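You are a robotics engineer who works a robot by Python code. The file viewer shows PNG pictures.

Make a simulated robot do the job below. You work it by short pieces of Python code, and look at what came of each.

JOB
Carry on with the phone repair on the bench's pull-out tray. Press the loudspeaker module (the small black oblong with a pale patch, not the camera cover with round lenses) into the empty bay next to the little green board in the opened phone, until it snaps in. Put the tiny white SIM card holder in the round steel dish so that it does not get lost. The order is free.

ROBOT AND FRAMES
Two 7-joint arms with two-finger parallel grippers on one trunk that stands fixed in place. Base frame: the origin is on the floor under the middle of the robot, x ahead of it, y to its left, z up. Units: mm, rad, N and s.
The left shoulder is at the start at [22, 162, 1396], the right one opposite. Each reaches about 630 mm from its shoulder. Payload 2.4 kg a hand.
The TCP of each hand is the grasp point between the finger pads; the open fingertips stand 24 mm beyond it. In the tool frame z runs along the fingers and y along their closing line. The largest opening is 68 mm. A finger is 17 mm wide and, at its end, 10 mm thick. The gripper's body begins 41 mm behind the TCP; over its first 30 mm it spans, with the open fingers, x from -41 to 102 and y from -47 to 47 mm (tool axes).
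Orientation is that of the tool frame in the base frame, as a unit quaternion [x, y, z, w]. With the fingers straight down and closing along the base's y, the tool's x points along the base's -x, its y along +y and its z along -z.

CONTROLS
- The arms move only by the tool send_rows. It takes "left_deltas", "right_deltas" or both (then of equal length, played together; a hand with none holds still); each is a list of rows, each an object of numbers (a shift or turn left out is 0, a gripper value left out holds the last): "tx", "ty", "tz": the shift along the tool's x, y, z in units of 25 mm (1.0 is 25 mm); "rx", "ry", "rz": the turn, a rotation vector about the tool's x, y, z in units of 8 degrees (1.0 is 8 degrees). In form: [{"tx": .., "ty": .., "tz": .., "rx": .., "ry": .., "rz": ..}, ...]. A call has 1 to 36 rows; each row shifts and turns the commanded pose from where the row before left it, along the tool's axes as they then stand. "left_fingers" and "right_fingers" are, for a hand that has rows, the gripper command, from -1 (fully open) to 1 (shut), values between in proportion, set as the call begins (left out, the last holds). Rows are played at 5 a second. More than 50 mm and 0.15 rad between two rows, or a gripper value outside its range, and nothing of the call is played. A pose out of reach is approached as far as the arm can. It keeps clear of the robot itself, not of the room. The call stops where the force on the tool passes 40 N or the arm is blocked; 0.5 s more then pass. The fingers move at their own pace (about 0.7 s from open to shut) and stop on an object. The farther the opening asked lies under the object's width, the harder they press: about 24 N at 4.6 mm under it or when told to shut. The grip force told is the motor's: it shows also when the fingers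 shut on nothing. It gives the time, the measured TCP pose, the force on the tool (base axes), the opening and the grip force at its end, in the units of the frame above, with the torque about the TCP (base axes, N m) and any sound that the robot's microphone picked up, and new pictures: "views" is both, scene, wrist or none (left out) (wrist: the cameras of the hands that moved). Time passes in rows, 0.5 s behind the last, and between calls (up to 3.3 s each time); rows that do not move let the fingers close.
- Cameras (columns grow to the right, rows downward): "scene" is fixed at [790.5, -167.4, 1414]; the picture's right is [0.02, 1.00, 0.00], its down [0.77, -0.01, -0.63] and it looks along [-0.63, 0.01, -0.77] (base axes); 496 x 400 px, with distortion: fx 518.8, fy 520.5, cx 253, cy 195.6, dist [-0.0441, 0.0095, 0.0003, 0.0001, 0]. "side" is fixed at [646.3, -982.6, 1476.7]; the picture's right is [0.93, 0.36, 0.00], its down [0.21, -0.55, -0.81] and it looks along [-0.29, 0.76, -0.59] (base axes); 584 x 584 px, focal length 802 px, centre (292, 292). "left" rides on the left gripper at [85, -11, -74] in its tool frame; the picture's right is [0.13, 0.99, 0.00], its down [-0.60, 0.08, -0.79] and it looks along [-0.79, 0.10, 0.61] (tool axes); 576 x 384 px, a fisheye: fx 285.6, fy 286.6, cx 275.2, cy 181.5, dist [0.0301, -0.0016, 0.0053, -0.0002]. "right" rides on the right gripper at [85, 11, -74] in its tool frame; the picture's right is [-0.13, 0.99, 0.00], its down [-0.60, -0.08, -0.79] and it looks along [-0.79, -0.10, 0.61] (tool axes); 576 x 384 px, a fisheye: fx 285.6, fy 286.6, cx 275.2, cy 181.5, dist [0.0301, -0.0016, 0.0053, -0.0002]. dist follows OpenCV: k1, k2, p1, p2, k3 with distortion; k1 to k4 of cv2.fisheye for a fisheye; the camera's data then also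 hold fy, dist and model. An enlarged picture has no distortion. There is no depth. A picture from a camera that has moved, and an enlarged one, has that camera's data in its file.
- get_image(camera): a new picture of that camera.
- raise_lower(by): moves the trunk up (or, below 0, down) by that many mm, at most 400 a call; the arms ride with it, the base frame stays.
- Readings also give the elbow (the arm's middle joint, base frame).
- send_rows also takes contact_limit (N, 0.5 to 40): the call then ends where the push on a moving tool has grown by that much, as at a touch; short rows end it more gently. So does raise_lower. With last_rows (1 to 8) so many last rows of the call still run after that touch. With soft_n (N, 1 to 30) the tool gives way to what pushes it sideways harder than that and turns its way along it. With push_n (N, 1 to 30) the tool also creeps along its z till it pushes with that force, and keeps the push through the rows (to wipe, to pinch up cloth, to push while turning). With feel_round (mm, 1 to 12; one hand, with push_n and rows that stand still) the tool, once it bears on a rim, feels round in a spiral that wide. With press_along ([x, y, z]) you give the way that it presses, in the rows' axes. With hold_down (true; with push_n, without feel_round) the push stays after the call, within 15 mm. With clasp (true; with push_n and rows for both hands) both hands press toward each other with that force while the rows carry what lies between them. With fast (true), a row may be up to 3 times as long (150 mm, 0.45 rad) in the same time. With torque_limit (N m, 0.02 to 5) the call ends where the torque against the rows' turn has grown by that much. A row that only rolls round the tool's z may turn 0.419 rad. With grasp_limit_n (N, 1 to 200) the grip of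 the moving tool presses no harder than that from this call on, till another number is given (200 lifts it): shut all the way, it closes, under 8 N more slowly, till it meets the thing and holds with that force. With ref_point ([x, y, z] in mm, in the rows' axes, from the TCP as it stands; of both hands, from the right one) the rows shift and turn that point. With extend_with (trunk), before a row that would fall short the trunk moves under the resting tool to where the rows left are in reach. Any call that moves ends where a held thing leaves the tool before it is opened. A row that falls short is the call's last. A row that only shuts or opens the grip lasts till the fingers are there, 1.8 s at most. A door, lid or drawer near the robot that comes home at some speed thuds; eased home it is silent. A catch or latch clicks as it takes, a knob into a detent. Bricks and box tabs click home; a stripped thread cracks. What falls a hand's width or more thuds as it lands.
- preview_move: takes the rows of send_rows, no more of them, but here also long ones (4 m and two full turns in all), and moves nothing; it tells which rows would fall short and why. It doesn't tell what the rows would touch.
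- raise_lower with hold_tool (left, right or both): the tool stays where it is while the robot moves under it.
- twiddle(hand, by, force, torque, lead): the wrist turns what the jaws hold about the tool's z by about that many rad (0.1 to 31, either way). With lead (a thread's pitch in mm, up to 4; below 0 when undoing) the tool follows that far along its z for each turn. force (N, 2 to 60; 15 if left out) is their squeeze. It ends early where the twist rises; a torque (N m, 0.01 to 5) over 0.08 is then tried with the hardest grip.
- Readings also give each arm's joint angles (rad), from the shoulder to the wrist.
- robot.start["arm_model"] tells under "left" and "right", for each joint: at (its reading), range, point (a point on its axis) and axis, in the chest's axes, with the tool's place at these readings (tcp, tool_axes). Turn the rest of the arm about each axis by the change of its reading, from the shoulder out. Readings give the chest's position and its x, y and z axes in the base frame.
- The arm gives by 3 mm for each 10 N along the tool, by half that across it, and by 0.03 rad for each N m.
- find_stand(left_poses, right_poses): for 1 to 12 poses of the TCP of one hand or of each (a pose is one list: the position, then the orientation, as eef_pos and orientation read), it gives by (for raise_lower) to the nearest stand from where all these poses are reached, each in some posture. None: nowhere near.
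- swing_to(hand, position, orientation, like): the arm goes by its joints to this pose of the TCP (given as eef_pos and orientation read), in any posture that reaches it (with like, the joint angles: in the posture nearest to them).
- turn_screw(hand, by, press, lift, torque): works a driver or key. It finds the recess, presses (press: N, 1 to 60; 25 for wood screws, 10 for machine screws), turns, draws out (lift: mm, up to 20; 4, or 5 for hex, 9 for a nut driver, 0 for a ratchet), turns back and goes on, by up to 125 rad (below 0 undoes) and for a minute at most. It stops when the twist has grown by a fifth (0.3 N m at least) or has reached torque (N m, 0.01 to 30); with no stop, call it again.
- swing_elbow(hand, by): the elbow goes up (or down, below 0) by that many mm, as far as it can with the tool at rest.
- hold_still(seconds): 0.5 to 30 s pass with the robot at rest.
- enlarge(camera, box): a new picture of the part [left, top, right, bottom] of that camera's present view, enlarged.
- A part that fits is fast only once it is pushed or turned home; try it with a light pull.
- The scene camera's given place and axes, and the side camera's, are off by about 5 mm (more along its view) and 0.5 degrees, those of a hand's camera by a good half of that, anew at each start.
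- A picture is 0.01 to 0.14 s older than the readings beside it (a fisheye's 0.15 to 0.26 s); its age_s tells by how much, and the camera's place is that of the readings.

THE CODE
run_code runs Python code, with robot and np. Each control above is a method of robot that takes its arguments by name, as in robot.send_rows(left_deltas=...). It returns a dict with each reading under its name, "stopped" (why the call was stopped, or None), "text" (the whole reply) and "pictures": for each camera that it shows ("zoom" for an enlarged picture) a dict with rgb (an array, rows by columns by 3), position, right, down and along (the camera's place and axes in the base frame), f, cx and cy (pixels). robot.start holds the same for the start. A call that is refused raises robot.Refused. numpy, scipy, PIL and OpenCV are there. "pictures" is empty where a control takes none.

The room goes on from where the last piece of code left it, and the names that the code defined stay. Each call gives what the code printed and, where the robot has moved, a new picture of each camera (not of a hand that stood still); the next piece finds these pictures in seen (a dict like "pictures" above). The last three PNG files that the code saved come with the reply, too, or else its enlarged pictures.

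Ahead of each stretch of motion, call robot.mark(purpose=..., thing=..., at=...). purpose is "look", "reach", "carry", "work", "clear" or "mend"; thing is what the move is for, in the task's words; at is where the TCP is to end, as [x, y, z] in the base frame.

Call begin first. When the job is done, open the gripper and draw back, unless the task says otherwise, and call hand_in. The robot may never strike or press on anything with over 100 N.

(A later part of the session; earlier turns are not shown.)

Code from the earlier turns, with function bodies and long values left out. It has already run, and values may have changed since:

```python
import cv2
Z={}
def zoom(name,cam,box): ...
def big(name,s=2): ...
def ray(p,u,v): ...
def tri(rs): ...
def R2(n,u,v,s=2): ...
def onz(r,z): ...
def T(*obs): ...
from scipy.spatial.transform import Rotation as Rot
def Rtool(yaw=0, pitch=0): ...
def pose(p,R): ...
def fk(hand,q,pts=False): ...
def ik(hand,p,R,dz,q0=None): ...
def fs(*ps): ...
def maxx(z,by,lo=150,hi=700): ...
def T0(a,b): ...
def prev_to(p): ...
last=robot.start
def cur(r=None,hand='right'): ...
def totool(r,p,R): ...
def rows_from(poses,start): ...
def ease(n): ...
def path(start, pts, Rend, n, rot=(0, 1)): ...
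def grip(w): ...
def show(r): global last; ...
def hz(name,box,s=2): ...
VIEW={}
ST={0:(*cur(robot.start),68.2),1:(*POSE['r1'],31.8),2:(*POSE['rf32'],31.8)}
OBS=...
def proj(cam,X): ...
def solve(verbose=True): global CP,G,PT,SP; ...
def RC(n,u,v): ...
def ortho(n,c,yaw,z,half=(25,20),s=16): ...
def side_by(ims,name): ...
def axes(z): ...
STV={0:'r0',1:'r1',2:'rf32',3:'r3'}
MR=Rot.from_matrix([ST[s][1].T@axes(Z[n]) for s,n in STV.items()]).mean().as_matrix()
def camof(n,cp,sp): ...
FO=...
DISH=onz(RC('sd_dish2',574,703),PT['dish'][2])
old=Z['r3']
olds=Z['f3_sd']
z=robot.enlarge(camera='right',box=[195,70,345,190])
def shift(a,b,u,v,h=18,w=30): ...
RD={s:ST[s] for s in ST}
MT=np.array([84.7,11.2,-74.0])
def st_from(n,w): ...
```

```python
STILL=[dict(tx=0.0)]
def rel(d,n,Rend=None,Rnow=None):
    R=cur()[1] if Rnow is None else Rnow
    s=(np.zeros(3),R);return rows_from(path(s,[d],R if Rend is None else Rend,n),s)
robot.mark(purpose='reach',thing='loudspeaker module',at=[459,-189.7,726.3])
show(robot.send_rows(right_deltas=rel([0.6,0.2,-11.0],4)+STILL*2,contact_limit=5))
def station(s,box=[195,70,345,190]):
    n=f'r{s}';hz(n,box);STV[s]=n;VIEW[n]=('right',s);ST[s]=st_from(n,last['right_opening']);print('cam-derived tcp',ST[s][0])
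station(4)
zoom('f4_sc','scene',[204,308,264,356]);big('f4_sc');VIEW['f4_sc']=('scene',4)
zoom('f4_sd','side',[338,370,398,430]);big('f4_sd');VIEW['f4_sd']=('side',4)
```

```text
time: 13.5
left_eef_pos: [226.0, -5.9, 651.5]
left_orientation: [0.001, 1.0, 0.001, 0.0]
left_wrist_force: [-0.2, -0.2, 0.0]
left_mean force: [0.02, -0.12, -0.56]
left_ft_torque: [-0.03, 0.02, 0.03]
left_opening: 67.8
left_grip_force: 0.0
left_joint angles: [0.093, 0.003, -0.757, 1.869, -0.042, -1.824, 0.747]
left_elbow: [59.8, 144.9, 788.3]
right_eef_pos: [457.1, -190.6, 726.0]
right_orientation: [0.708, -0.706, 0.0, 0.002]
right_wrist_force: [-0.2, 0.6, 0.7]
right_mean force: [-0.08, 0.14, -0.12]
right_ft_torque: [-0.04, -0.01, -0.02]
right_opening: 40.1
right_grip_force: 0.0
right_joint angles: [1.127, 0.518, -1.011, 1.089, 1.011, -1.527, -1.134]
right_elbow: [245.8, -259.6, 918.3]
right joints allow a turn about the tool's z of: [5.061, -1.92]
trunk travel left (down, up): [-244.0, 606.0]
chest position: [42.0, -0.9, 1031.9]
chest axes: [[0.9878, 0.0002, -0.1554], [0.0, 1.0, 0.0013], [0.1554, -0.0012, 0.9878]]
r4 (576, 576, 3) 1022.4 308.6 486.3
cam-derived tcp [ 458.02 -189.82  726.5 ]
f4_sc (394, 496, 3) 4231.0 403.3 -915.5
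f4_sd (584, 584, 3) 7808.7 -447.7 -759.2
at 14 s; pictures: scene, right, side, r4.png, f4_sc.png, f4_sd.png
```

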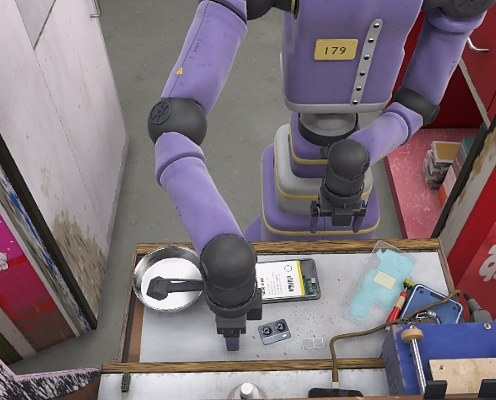

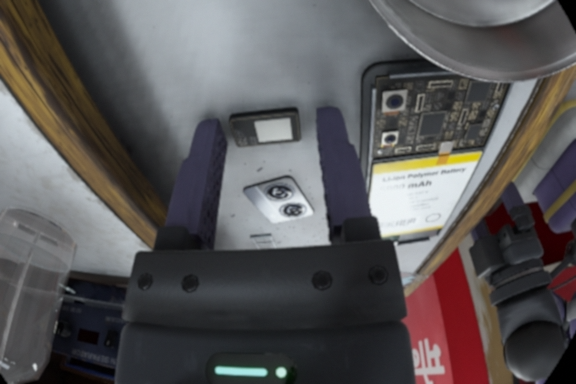

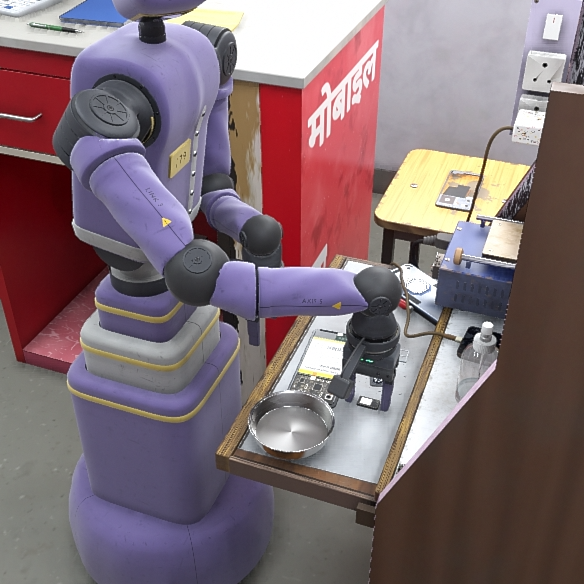

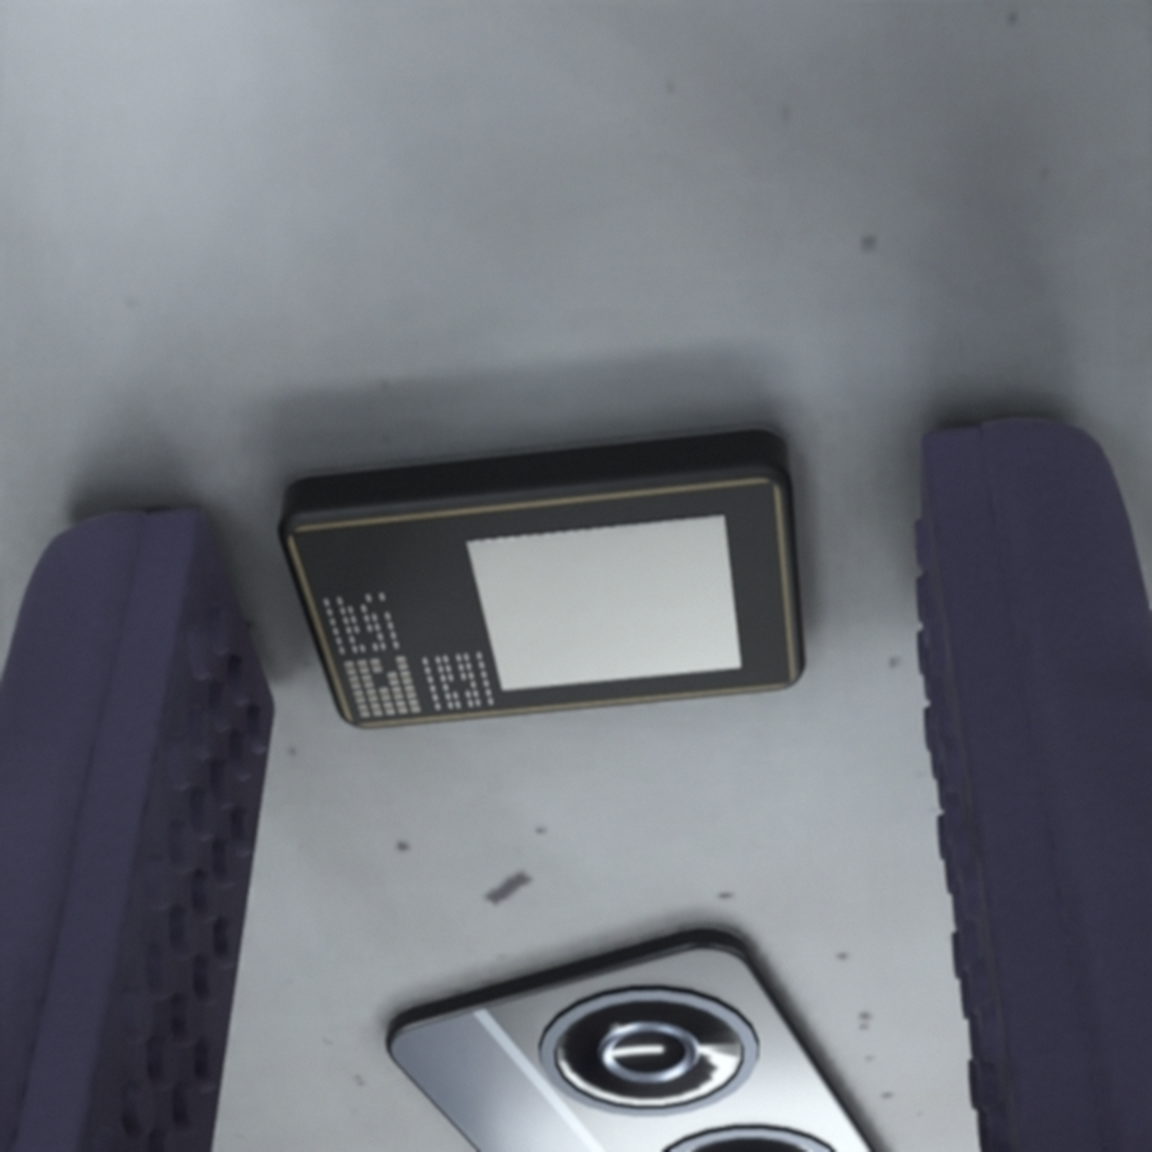

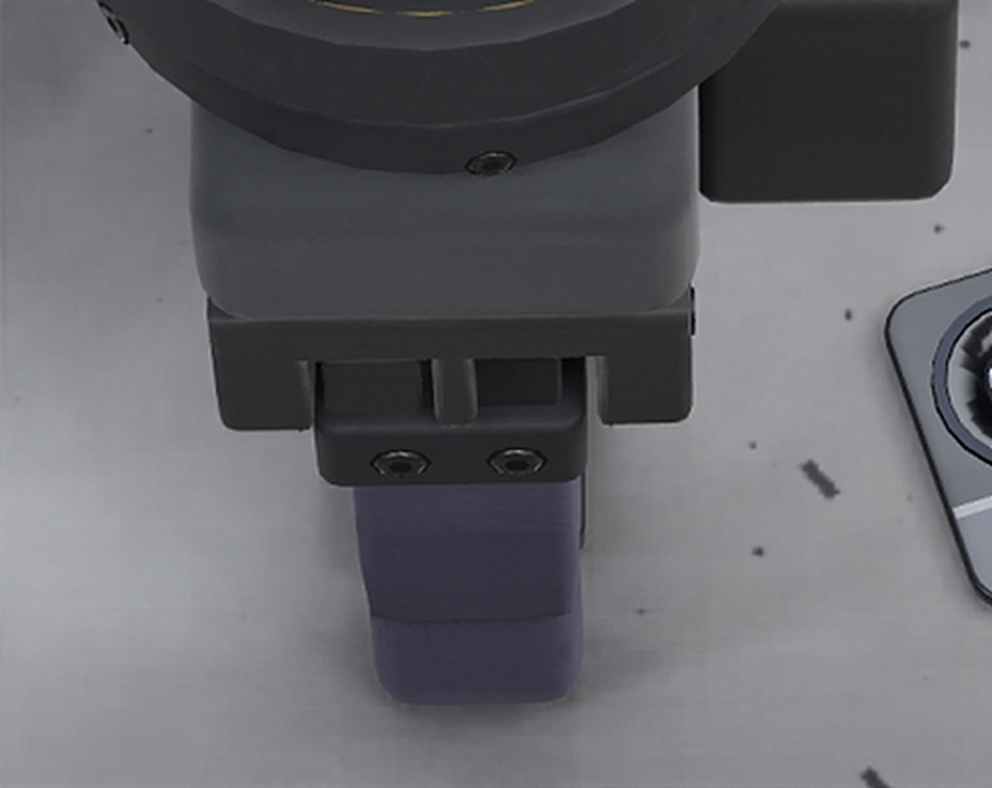

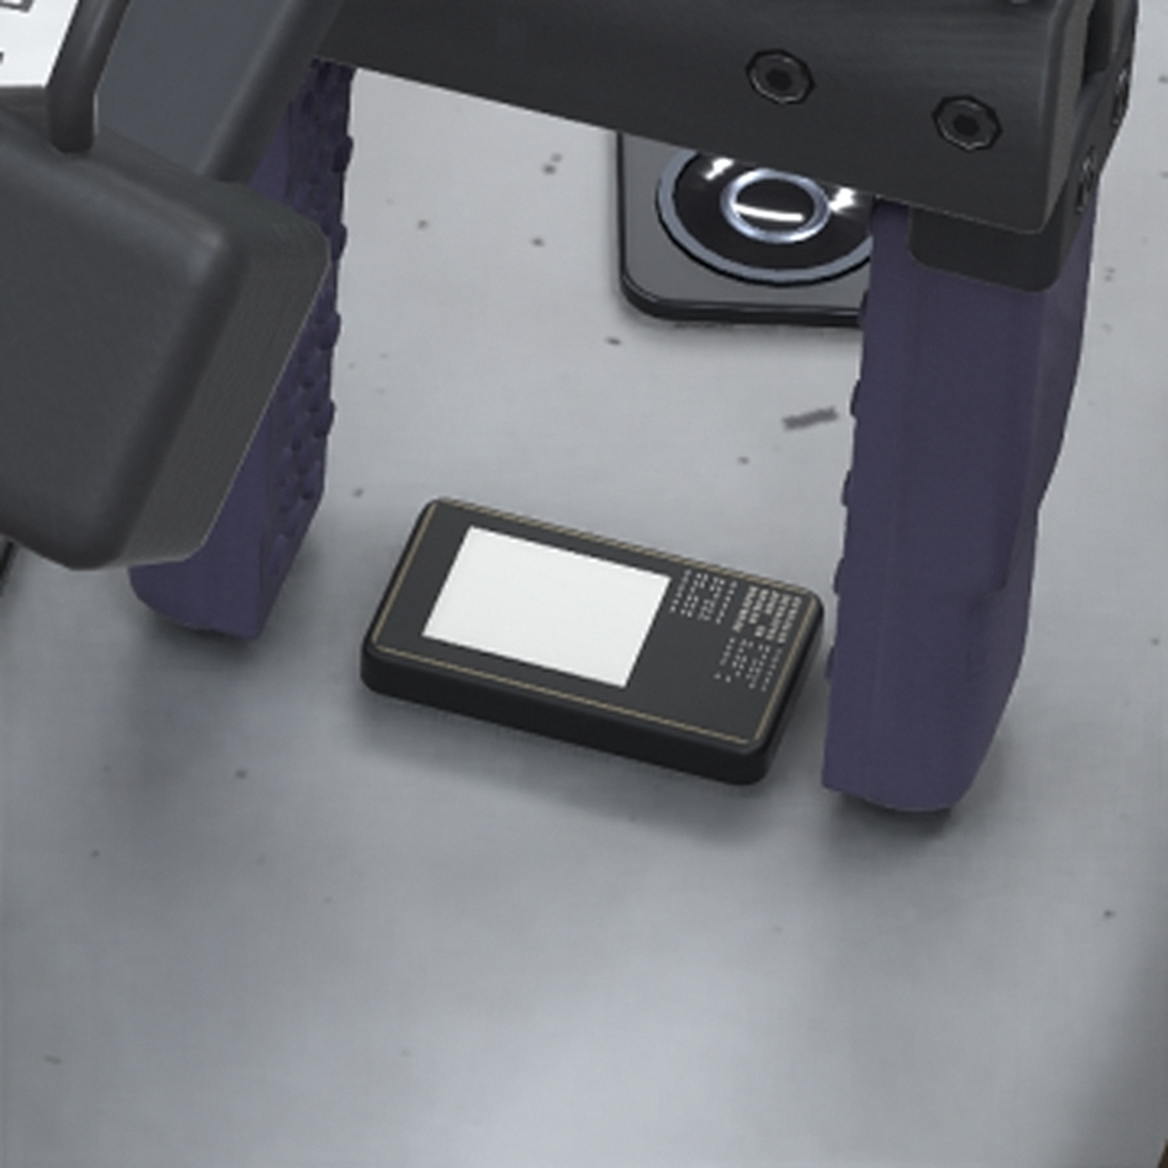

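```python
FO=[f for f in FO if f[0]!='f3_sd']
for k,o in {'patch_a':[('r4',725,516)],'patch_b':[('r4',741,667)],'patch_c':[('r4',502,690)],'patch_d':[('r4',467,541)],
 't3':[('r4',541,830)],'t4':[('r4',403,846)],'t6':[('r4',894,662)],'t7':[('r4',869,243)]}.items(): OBS[k]+=o
FO+=[('r4',203,509,1,-1),('r4',276,704,-1,-1),('r4',921,433,1,1),('f4_sd',258,641,1,1),('f4_sd',323,498,-1,1),('f4_sd',822,787,1,-1)]
ST[3]=((ST[3][0]+RD[3][0])/2,)+ST[3][1:]
solve()
print('true tcp',ST[4][0]+SP[4][:3],'tip over tray',ST[4][0][2]+SP[4][2]-24-G[2])
print([onz(RC('f4_sc',u,v),703.5) for u,v in((376,685),(581,675))])
```

```text
scene [ 0.41 -0.8   4.4 ] [0.25 0.1  0.17]
side [-1.13  1.66 -0.39] [0.13 0.14 0.09]
right [ 2.49 -1.94  4.29] [-0.09  0.02  0.05]
left [ 1.43  2.86 -0.11] [-0.37 -0.01  0.06]
0 [-0.15  0.17  0.47] [ 1.16 -0.59  0.34]
1 [ 0.12 -0.44 -0.26] [-1.48  0.06 -0.13]
2 [-0.16  0.11  0.25] [-0.88 -0.15  1.11]
3 [ 0.58  0.17 -0.21] [-0.27  0.12 -0.08]
4 [-0.18 -0.17 -0.14] [-0.1  -0.1   0.09]
G [  8.02   0.66 700.65] rms 1.3197510601206786
[('finger', 'rf_b68', array([3.2, 6.7])), ('finger', 'f2_sd', array([-2.3,  5.2])), ('finger', 'rf32', array([ 4.2, -0.1])), ('finger', 'rf32', array([ 2.3, -4.6]))]
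patch_a [ 448.35 -195.63  704.77]
patch_b [ 448.4  -183.73  704.78]
patch_c [ 463.25 -183.75  704.77]
patch_d [ 463.27 -195.69  704.76]
sim_a [470.05 -60.54 701.69]
sim_b [484.58 -59.52 701.66]
circle [ 356.68 -103.49  708.03]
ew_top0 [344.85 -63.76 707.28]
ew_bot0 [344.77 -63.15 703.54]
ew_top1 [398.4  -59.97 707.27]
sw_top_in [339.8  -68.4  706.98]
sw_top_out [338.65 -68.53 707.07]
rib_a [341.4  -83.57 707.22]
rib_b [404.69 -79.2  707.26]
flex [366.99 -78.09 703.66]
usb [378.12 -65.59 707.5 ]
bar1 [366.84 -97.59 708.12]
dish [ 434.4  -279.45  709.47]
true tcp [ 457.84 -189.98  726.35] tip over tray 1.706216228699418
[array([ 486.71, -198.95,  703.5 ]), array([ 486.15, -181.11,  703.5 ])]
at 14 s; pictures: none, as the robot has not moved
```

```python
show(robot.send_rows(right_deltas=rel([1.3,0.2,0],1)+STILL*5,right_fingers=1,grasp_limit_n=12))
station(5)
zoom('f5_sd','side',[338,370,398,430]);big('f5_sd');VIEW['f5_sd']=('side',5)
```

```text
time: 14.8
left_eef_pos: [226.0, -5.9, 651.5]
left_orientation: [0.001, 1.0, 0.001, 0.0]
left_wrist_force: [0.5, 0.6, 0.5]
left_mean force: [-0.06, -0.01, -0.13]
left_ft_torque: [0.03, 0.01, 0.0]
left_opening: 67.8
left_grip_force: 0.1
left_joint angles: [0.093, 0.003, -0.757, 1.869, -0.042, -1.824, 0.747]
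left_elbow: [59.8, 144.9, 788.3]
right_eef_pos: [459.8, -189.8, 726.8]
right_orientation: [0.708, -0.707, -0.003, 0.003]
right_wrist_force: [-0.1, 0.4, -0.6]
right_mean force: [-0.09, -0.01, 0.03]
right_ft_torque: [0.01, 0.0, -0.02]
right_opening: 29.8
right_grip_force: 11.9
right_joint angles: [1.134, 0.51, -1.011, 1.07, 1.014, -1.529, -1.145]
right_elbow: [247.4, -260.5, 917.0]
right joints allow a turn about the tool's z of: [4.887, -1.92]
trunk travel left (down, up): [-244.0, 606.0]
chest position: [42.0, -0.9, 1031.9]
chest axes: [[0.9878, 0.0002, -0.1555], [0.0, 1.0, 0.0013], [0.1555, -0.0012, 0.9878]]
r5 (576, 576, 3) 1022.4 308.6 486.3
cam-derived tcp [ 459.34 -188.6   726.5 ]
f5_sd (584, 584, 3) 7808.7 -447.7 -759.2
at 15 s; pictures: scene, right, side, r5.png, f5_sd.png
```

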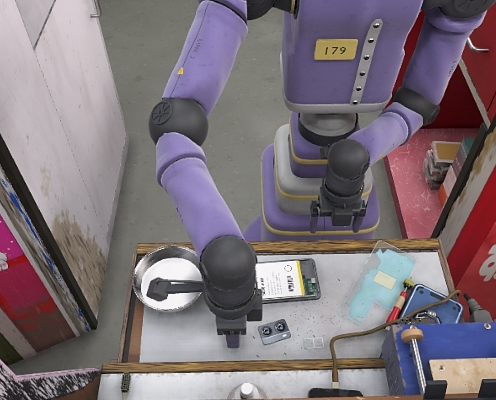

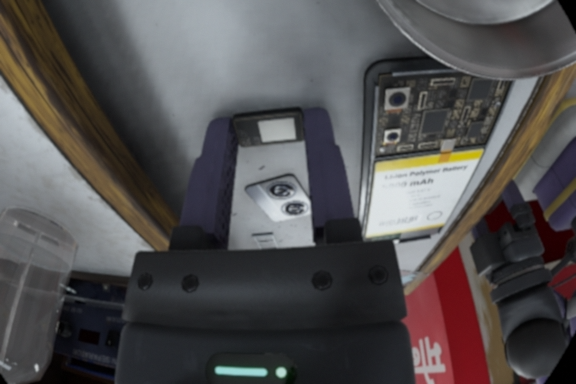

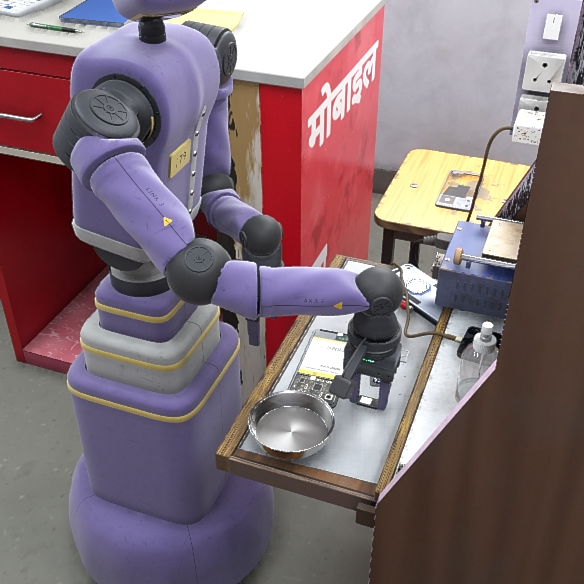

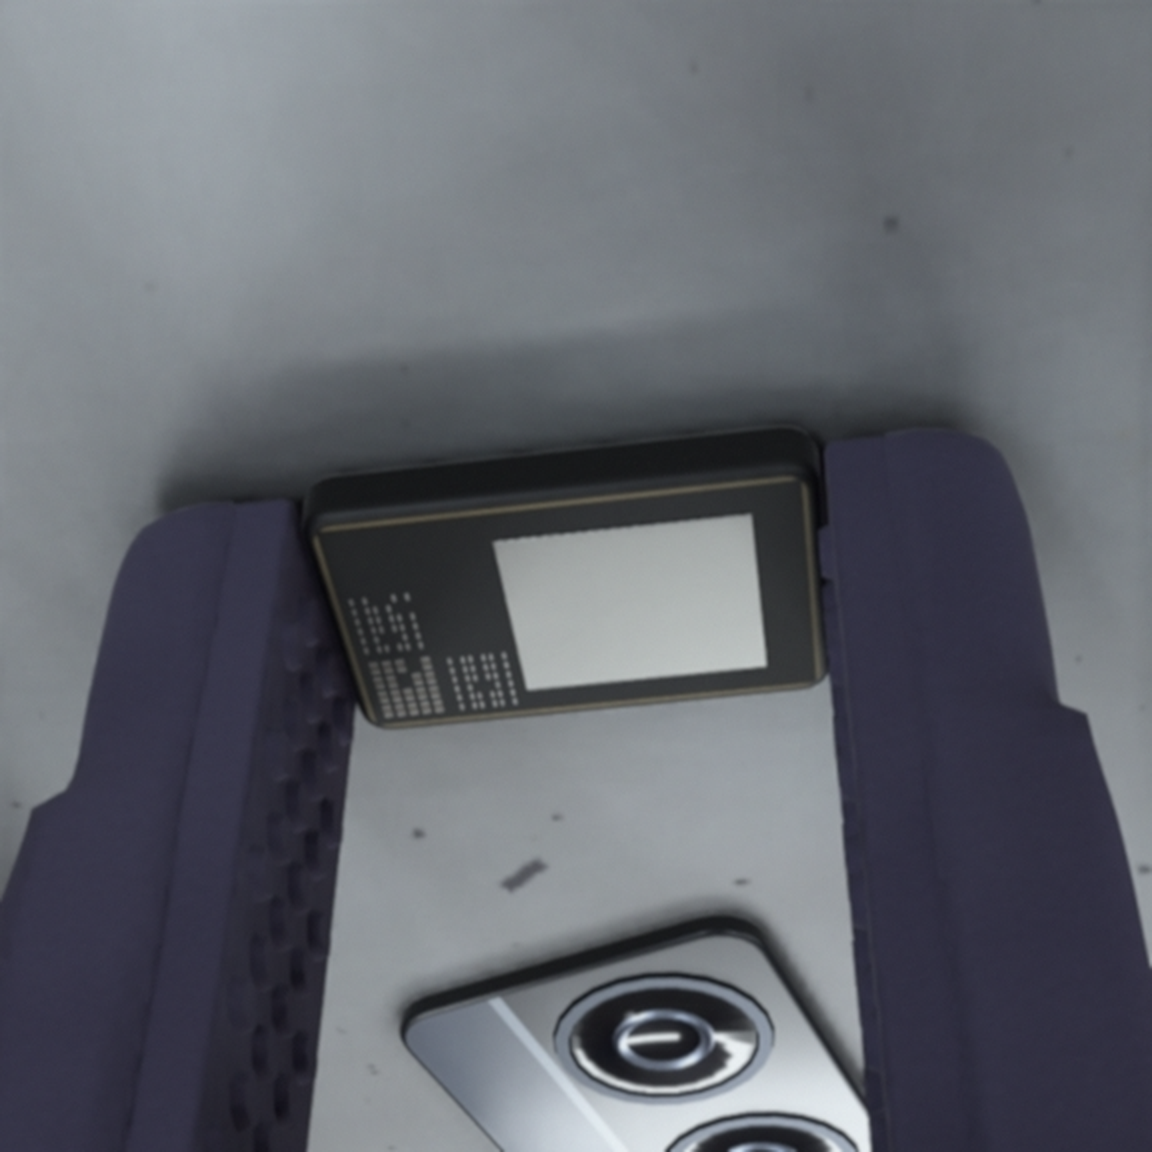

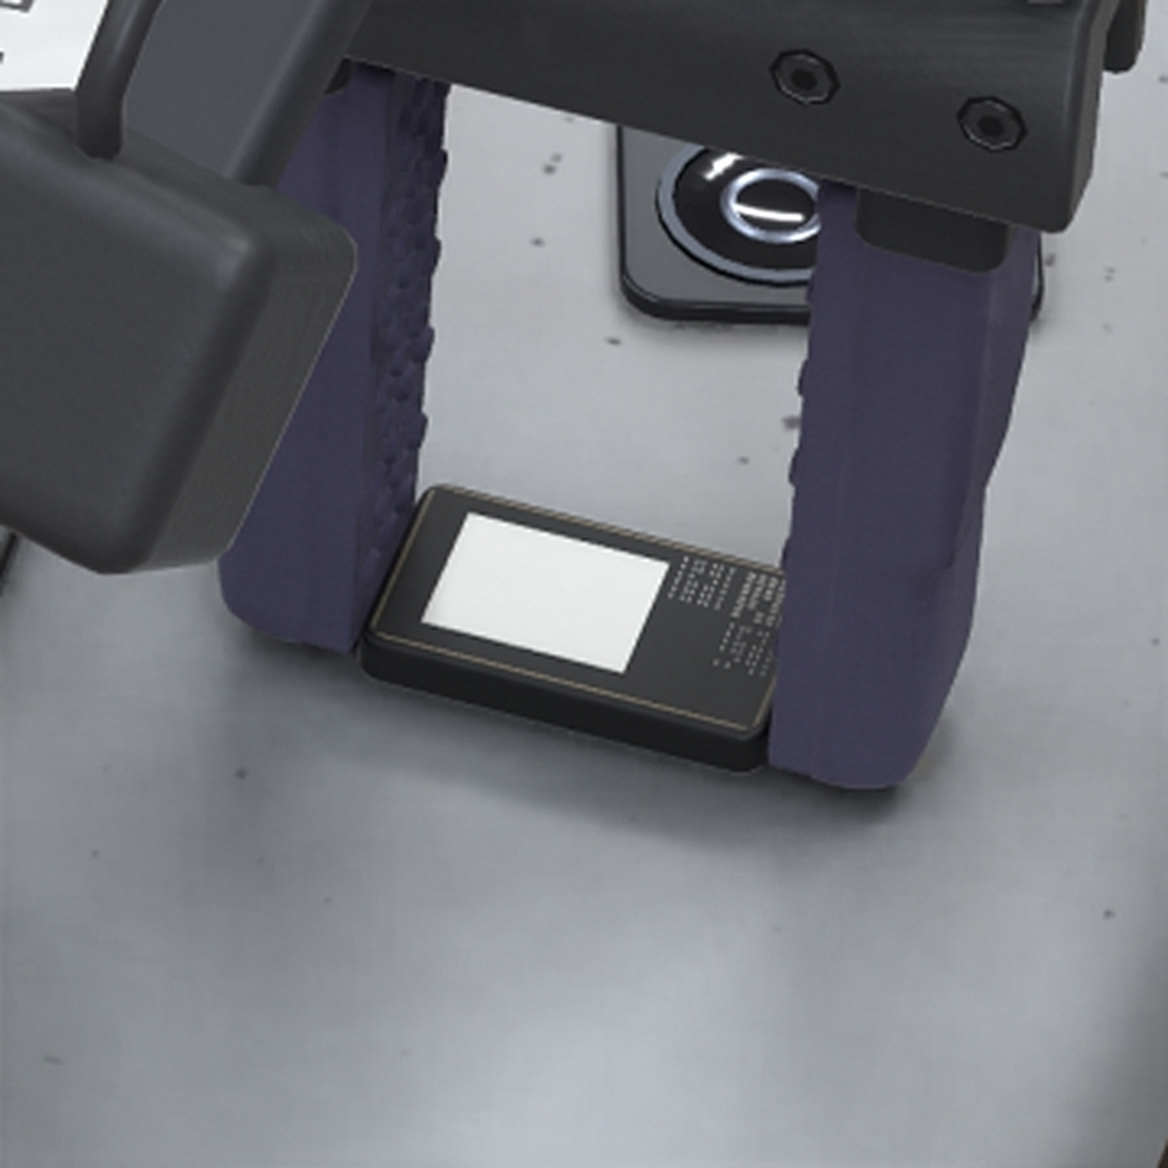

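```python
BAY=np.array([356.6,-72.7]);
s0=(np.array([459.3,-189.3,726.5]),ST[5][1])
pp=path(s0,[[459.3,-189.3,768],[365,-82,765],[BAY[0],BAY[1],735.5]],Rtool(94.05),12)
print(np.array([p for p,_ in pp]))
rows=rows_from(pp,s0)+STILL*2
pv=robot.preview_move(right_deltas=rows)['text'];print(pv)
if 'every row' in pv:
    robot.mark(purpose='carry',thing='loudspeaker module',at=[356.6,-72.7,731.5])
    show(robot.send_rows(right_deltas=rows))
    station(6)
    zoom('f6_sc','scene',[282,255,338,302]);big('f6_sc');VIEW['f6_sc']=('scene',6)
    zoom('f6_sd','side',[298,305,358,365]);big('f6_sd');VIEW['f6_sd']=('side',6)
```

```text
[[ 458.37 -188.25  733.31]
 [ 454.03 -183.3   741.64]
 [ 446.01 -174.18  748.62]
 [ 435.43 -162.14  753.54]
 [ 423.23 -148.28  756.5 ]
 [ 410.24 -133.51  757.65]
 [ 397.23 -118.73  757.12]
 [ 384.95 -104.78  755.04]
 [ 374.1   -92.47  751.54]
 [ 365.36  -82.57  746.78]
 [ 359.38  -75.81  741.05]
 [ 356.6   -72.7   735.5 ]]
every row is in reach
time: 17.9
left_eef_pos: [226.0, -5.8, 651.5]
left_orientation: [0.001, 1.0, 0.001, 0.0]
left_wrist_force: [0.3, -0.6, -0.2]
left_mean force: [-0.07, 0.13, 0.1]
left_ft_torque: [0.01, 0.01, -0.01]
left_opening: 67.8
left_grip_force: 0.0
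left_joint angles: [0.094, 0.002, -0.757, 1.868, -0.042, -1.824, 0.747]
left_elbow: [59.8, 144.9, 788.3]
right_eef_pos: [357.7, -72.7, 734.6]
right_orientation: [0.728, -0.685, 0.002, 0.002]
right_wrist_force: [0.6, 0.3, 0.1]
right_mean force: [-0.67, 0.01, -0.29]
right_ft_torque: [0.01, 0.03, 0.02]
right_opening: 29.8
right_grip_force: 10.9
right_joint angles: [0.956, 0.48, -1.093, 1.754, 0.913, -1.733, -0.579]
right_elbow: [221.7, -250.0, 883.0]
right joints allow a turn about the tool's z of: [1.745, -2.618]
trunk travel left (down, up): [-244.0, 606.0]
chest position: [41.5, -0.4, 1031.9]
chest axes: [[0.9879, 0.0001, -0.155], [0.0, 1.0, 0.0008], [0.155, -0.0008, 0.9879]]
r6 (576, 576, 3) 1022.4 308.6 486.3
cam-derived tcp [357.7  -71.72 733.73]
f6_sc (394, 496, 3) 4344.9 -230.6 -496.3
f6_sd (584, 584, 3) 7808.7 -58.4 -126.5
at 18 s; pictures: scene, right, side, r6.png, f6_sc.png, f6_sd.png
```

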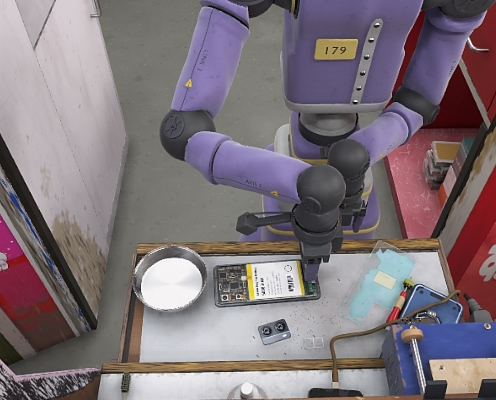

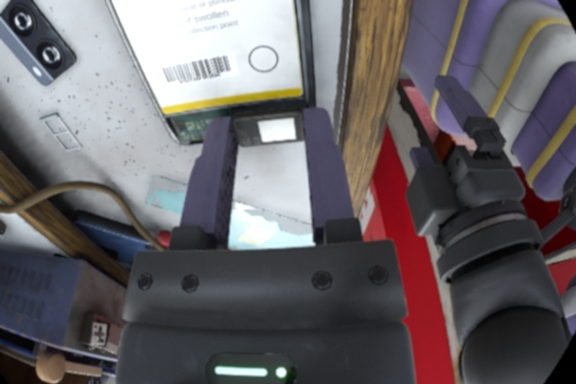

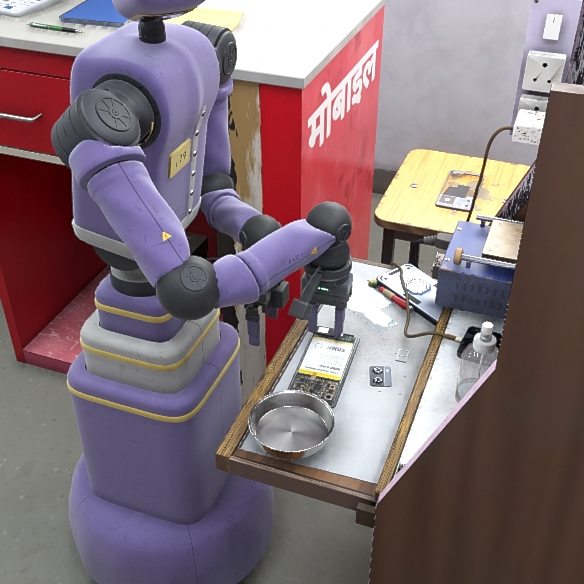

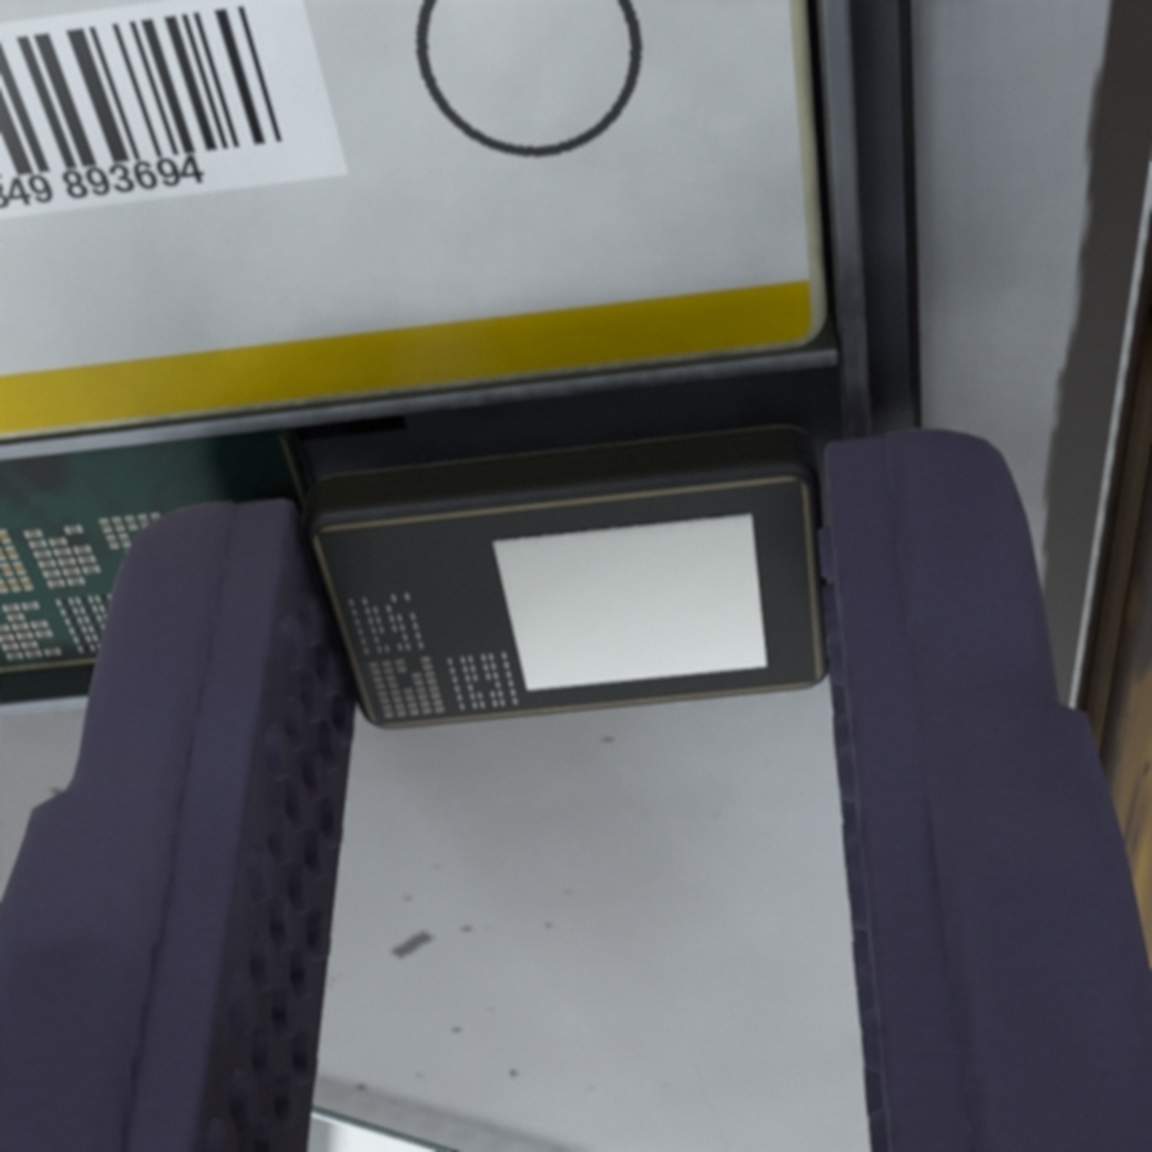

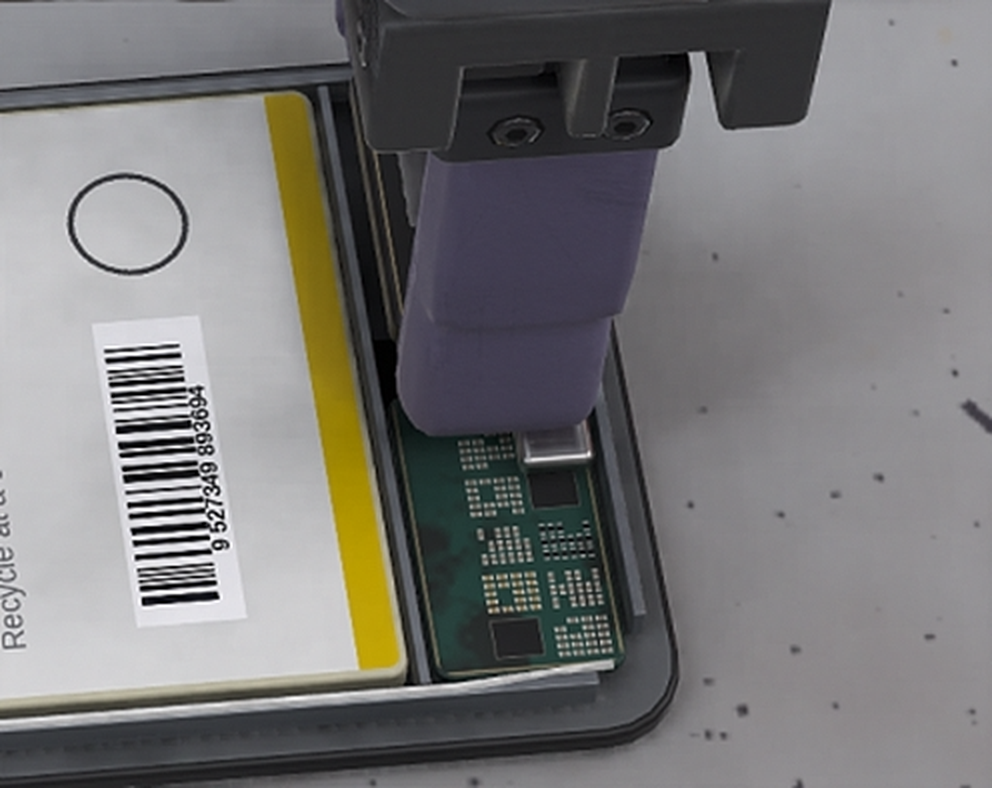

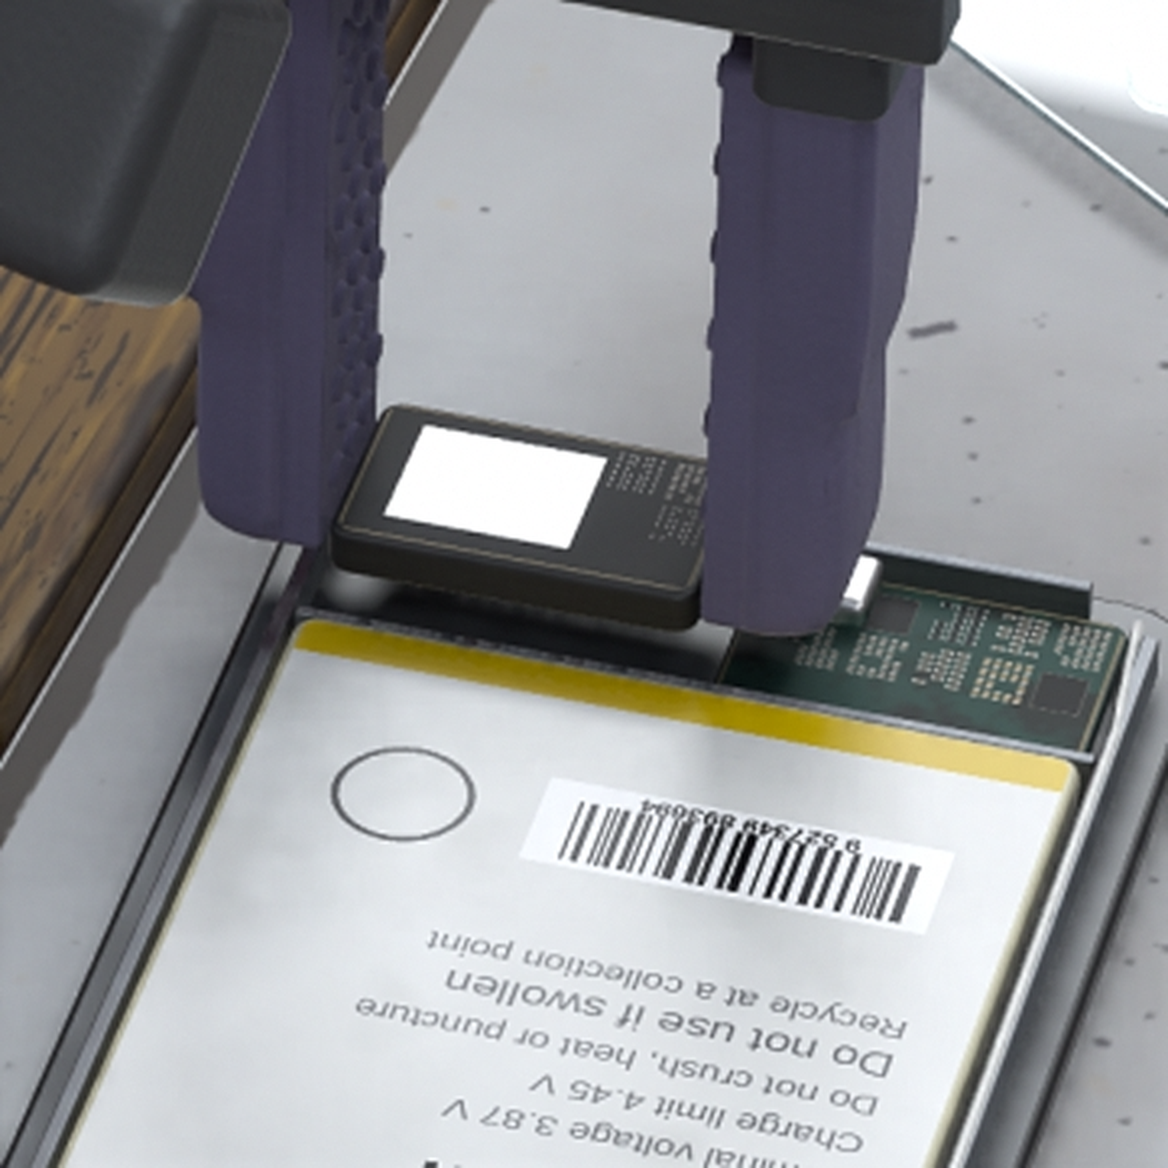

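```python
for k,o in {'bar1':[('r6',347,175)],'rib_a':[('r6',836,362)],'flex':[('r6',406,428)],'t11':[('r6',608,739)],'t13':[('r6',467,928)],'t14':[('r6',412,944)]}.items(): OBS[k]+=o
FO+=[('r6',293,499,1,-1),('r6',824,443,1,1),('f6_sd',319,549,1,1),('f6_sd',700,619,1,-1)]
solve(False)
def truepose(s): return ST[s][0]+SP[s][:3],Rot.from_rotvec(SP[s][3:]).as_matrix()@ST[s][1]
p,R=truepose(6);print('tcp',p,SP[6][:3],'rot err deg',np.degrees(Rot.from_matrix(R@Rtool(94.05).T).as_rotvec()),'tray',G[2])
# phone frame from the wall points
def phone():
    d=PT['ew_top1']-PT['ew_top0']+PT['rib_b']-PT['rib_a'];ex=np.r_[d[:2],0]/np.linalg.norm(d[:2]);ey=np.array([-ex[1],ex[0],0])
    cy=((PT['ew_top1']+PT['ew_top0']+PT['rib_b']+PT['rib_a'])/4)@ey;cx=PT['sw_top_in']@ex+16.5
    return cx*ex+cy*ey+[0,0,PT['rib_a'][2]],np.c_[ex,ey,[0,0,1]]
B,BR=phone();print('bay',B,np.degrees(np.arctan2(BR[1,0],BR[0,0])))
PL=np.array([[-10.96,-5.96,0],[-10.96,5.96,0],[3.94,5.96,0],[3.94,-5.96,0]])
def onplane(r,p0,nrm): o,d=r;return o+d*((p0-o)@nrm)/(d@nrm)
top=p+R@[0,0,24-2.42]
for n,uv in (('r6',[(752,514),(767,666),(527,691),(493,541)]),('f6_sd',[(384,515),(425,425),(608,458),(569,549)])):
    Q=np.array([onplane(RC(n,*a),top,R[:,2]) for a in uv]);q=(Q-B)@BR
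    d=q[2]+q[3]-q[0]-q[1];print(n,'centre',(q-PL).mean(0),'yaw',np.degrees(np.arctan2(d[1],d[0])))
print('scene gold line',[(onz(RC('f6_sc',*a),top[2])-B)@BR for a in((372,170),(393,322))],'(expect y=-8.0)')
print('tips',(p+R@[0,0,24]-B)@BR)
```

```text
tcp [357.16 -71.93 734.88] [-0.54 -0.21  1.16] rot err deg [-0.14 -0.07 -0.47] tray 700.3667370815049
bay [356.8  -72.5  706.88] 3.9864171168923948
r6 centre [0.48 1.   6.42] yaw 0.04348710314613679
f6_sd centre [0.25 1.19 6.42] yaw 0.18363122528269168
scene gold line [array([-2.56, -7.93,  6.42]), array([13.88, -8.46,  6.42])] (expect y=-8.0)
tips [0.43 0.48 4.  ]
at 18 s; pictures: none, as the robot has not moved
```

```python
zoom('f6_sc2','scene',[294,256,326,286]);big('f6_sc2');VIEW['f6_sc2']=('scene',6)
side_by([ortho('f6_sc2',B,4.0,712.6),ortho('f6_sc2',B,4.0,B[2])],'o1.png')
hz('r6w',[130,0,350,220]);VIEW['r6w']=('right',6)
solve()
```

```text
f6_sc2 (394, 496, 3) 6817.3 -502.9 -792.0
r6w (576, 576, 3) 608.7 389.3 485.6
scene [ 0.23 -0.93  3.97] [0.23 0.13 0.18]
side [-1.54  1.82 -0.88] [0.14 0.17 0.09]
right [ 2.44 -1.93  4.3 ] [-0.08  0.04  0.06]
left [ 1.65  2.93 -0.09] [-0.37 -0.01  0.08]
0 [-0.16  0.25  0.39] [ 1.15 -0.61  0.19]
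1 [ 0.2  -0.39 -0.31] [-1.53 -0.06 -0.3 ]
2 [-0.07  0.22  0.08] [-0.97 -0.19  0.96]
3 [ 0.77  0.19 -0.37] [-0.29  0.11 -0.11]
4 [ 0.   -0.15 -0.32] [-0.1  -0.15  0.06]
5 [ 0. -0.  0.] [ 0. -0.  0.]
6 [-0.54 -0.21  1.16] [-0.25  0.34  0.11]
G [  8.02   0.64 700.37] rms 1.431642493878831
[('finger', 'rf_b68', array([2.7, 6.7])), ('finger', 'f2_sd', array([-3.1,  4.5])), ('finger', 'rf32', array([ 4.7, -0.1])), ('finger', 'rf32', array([ 2.8, -4.4])), ('finger', 'r6', array([4.3, 0.3])), ('finger', 'f6_sd', array([5.4, 3.7]))]
patch_a [ 448.54 -195.53  704.49]
patch_b [ 448.59 -183.61  704.51]
patch_c [ 463.46 -183.63  704.49]
patch_d [ 463.47 -195.59  704.49]
sim_a [470.3  -60.33 701.41]
sim_b [484.84 -59.31 701.39]
circle [ 356.84 -103.29  707.75]
ew_top0 [345.01 -63.51 706.99]
ew_bot0 [344.94 -62.89 703.23]
ew_top1 [398.6  -59.74 706.99]
sw_top_in [339.95 -68.16 706.69]
sw_top_out [338.81 -68.29 706.78]
rib_a [341.54 -83.37 706.88]
rib_b [404.9  -78.99 706.98]
flex [367.15 -77.88 703.35]
usb [378.3  -65.36 707.22]
bar1 [366.99 -97.35 707.86]
dish [ 434.55 -279.4   709.19]
at 18 s; pictures: f6_sc2.png, o1.png, r6w.png
```

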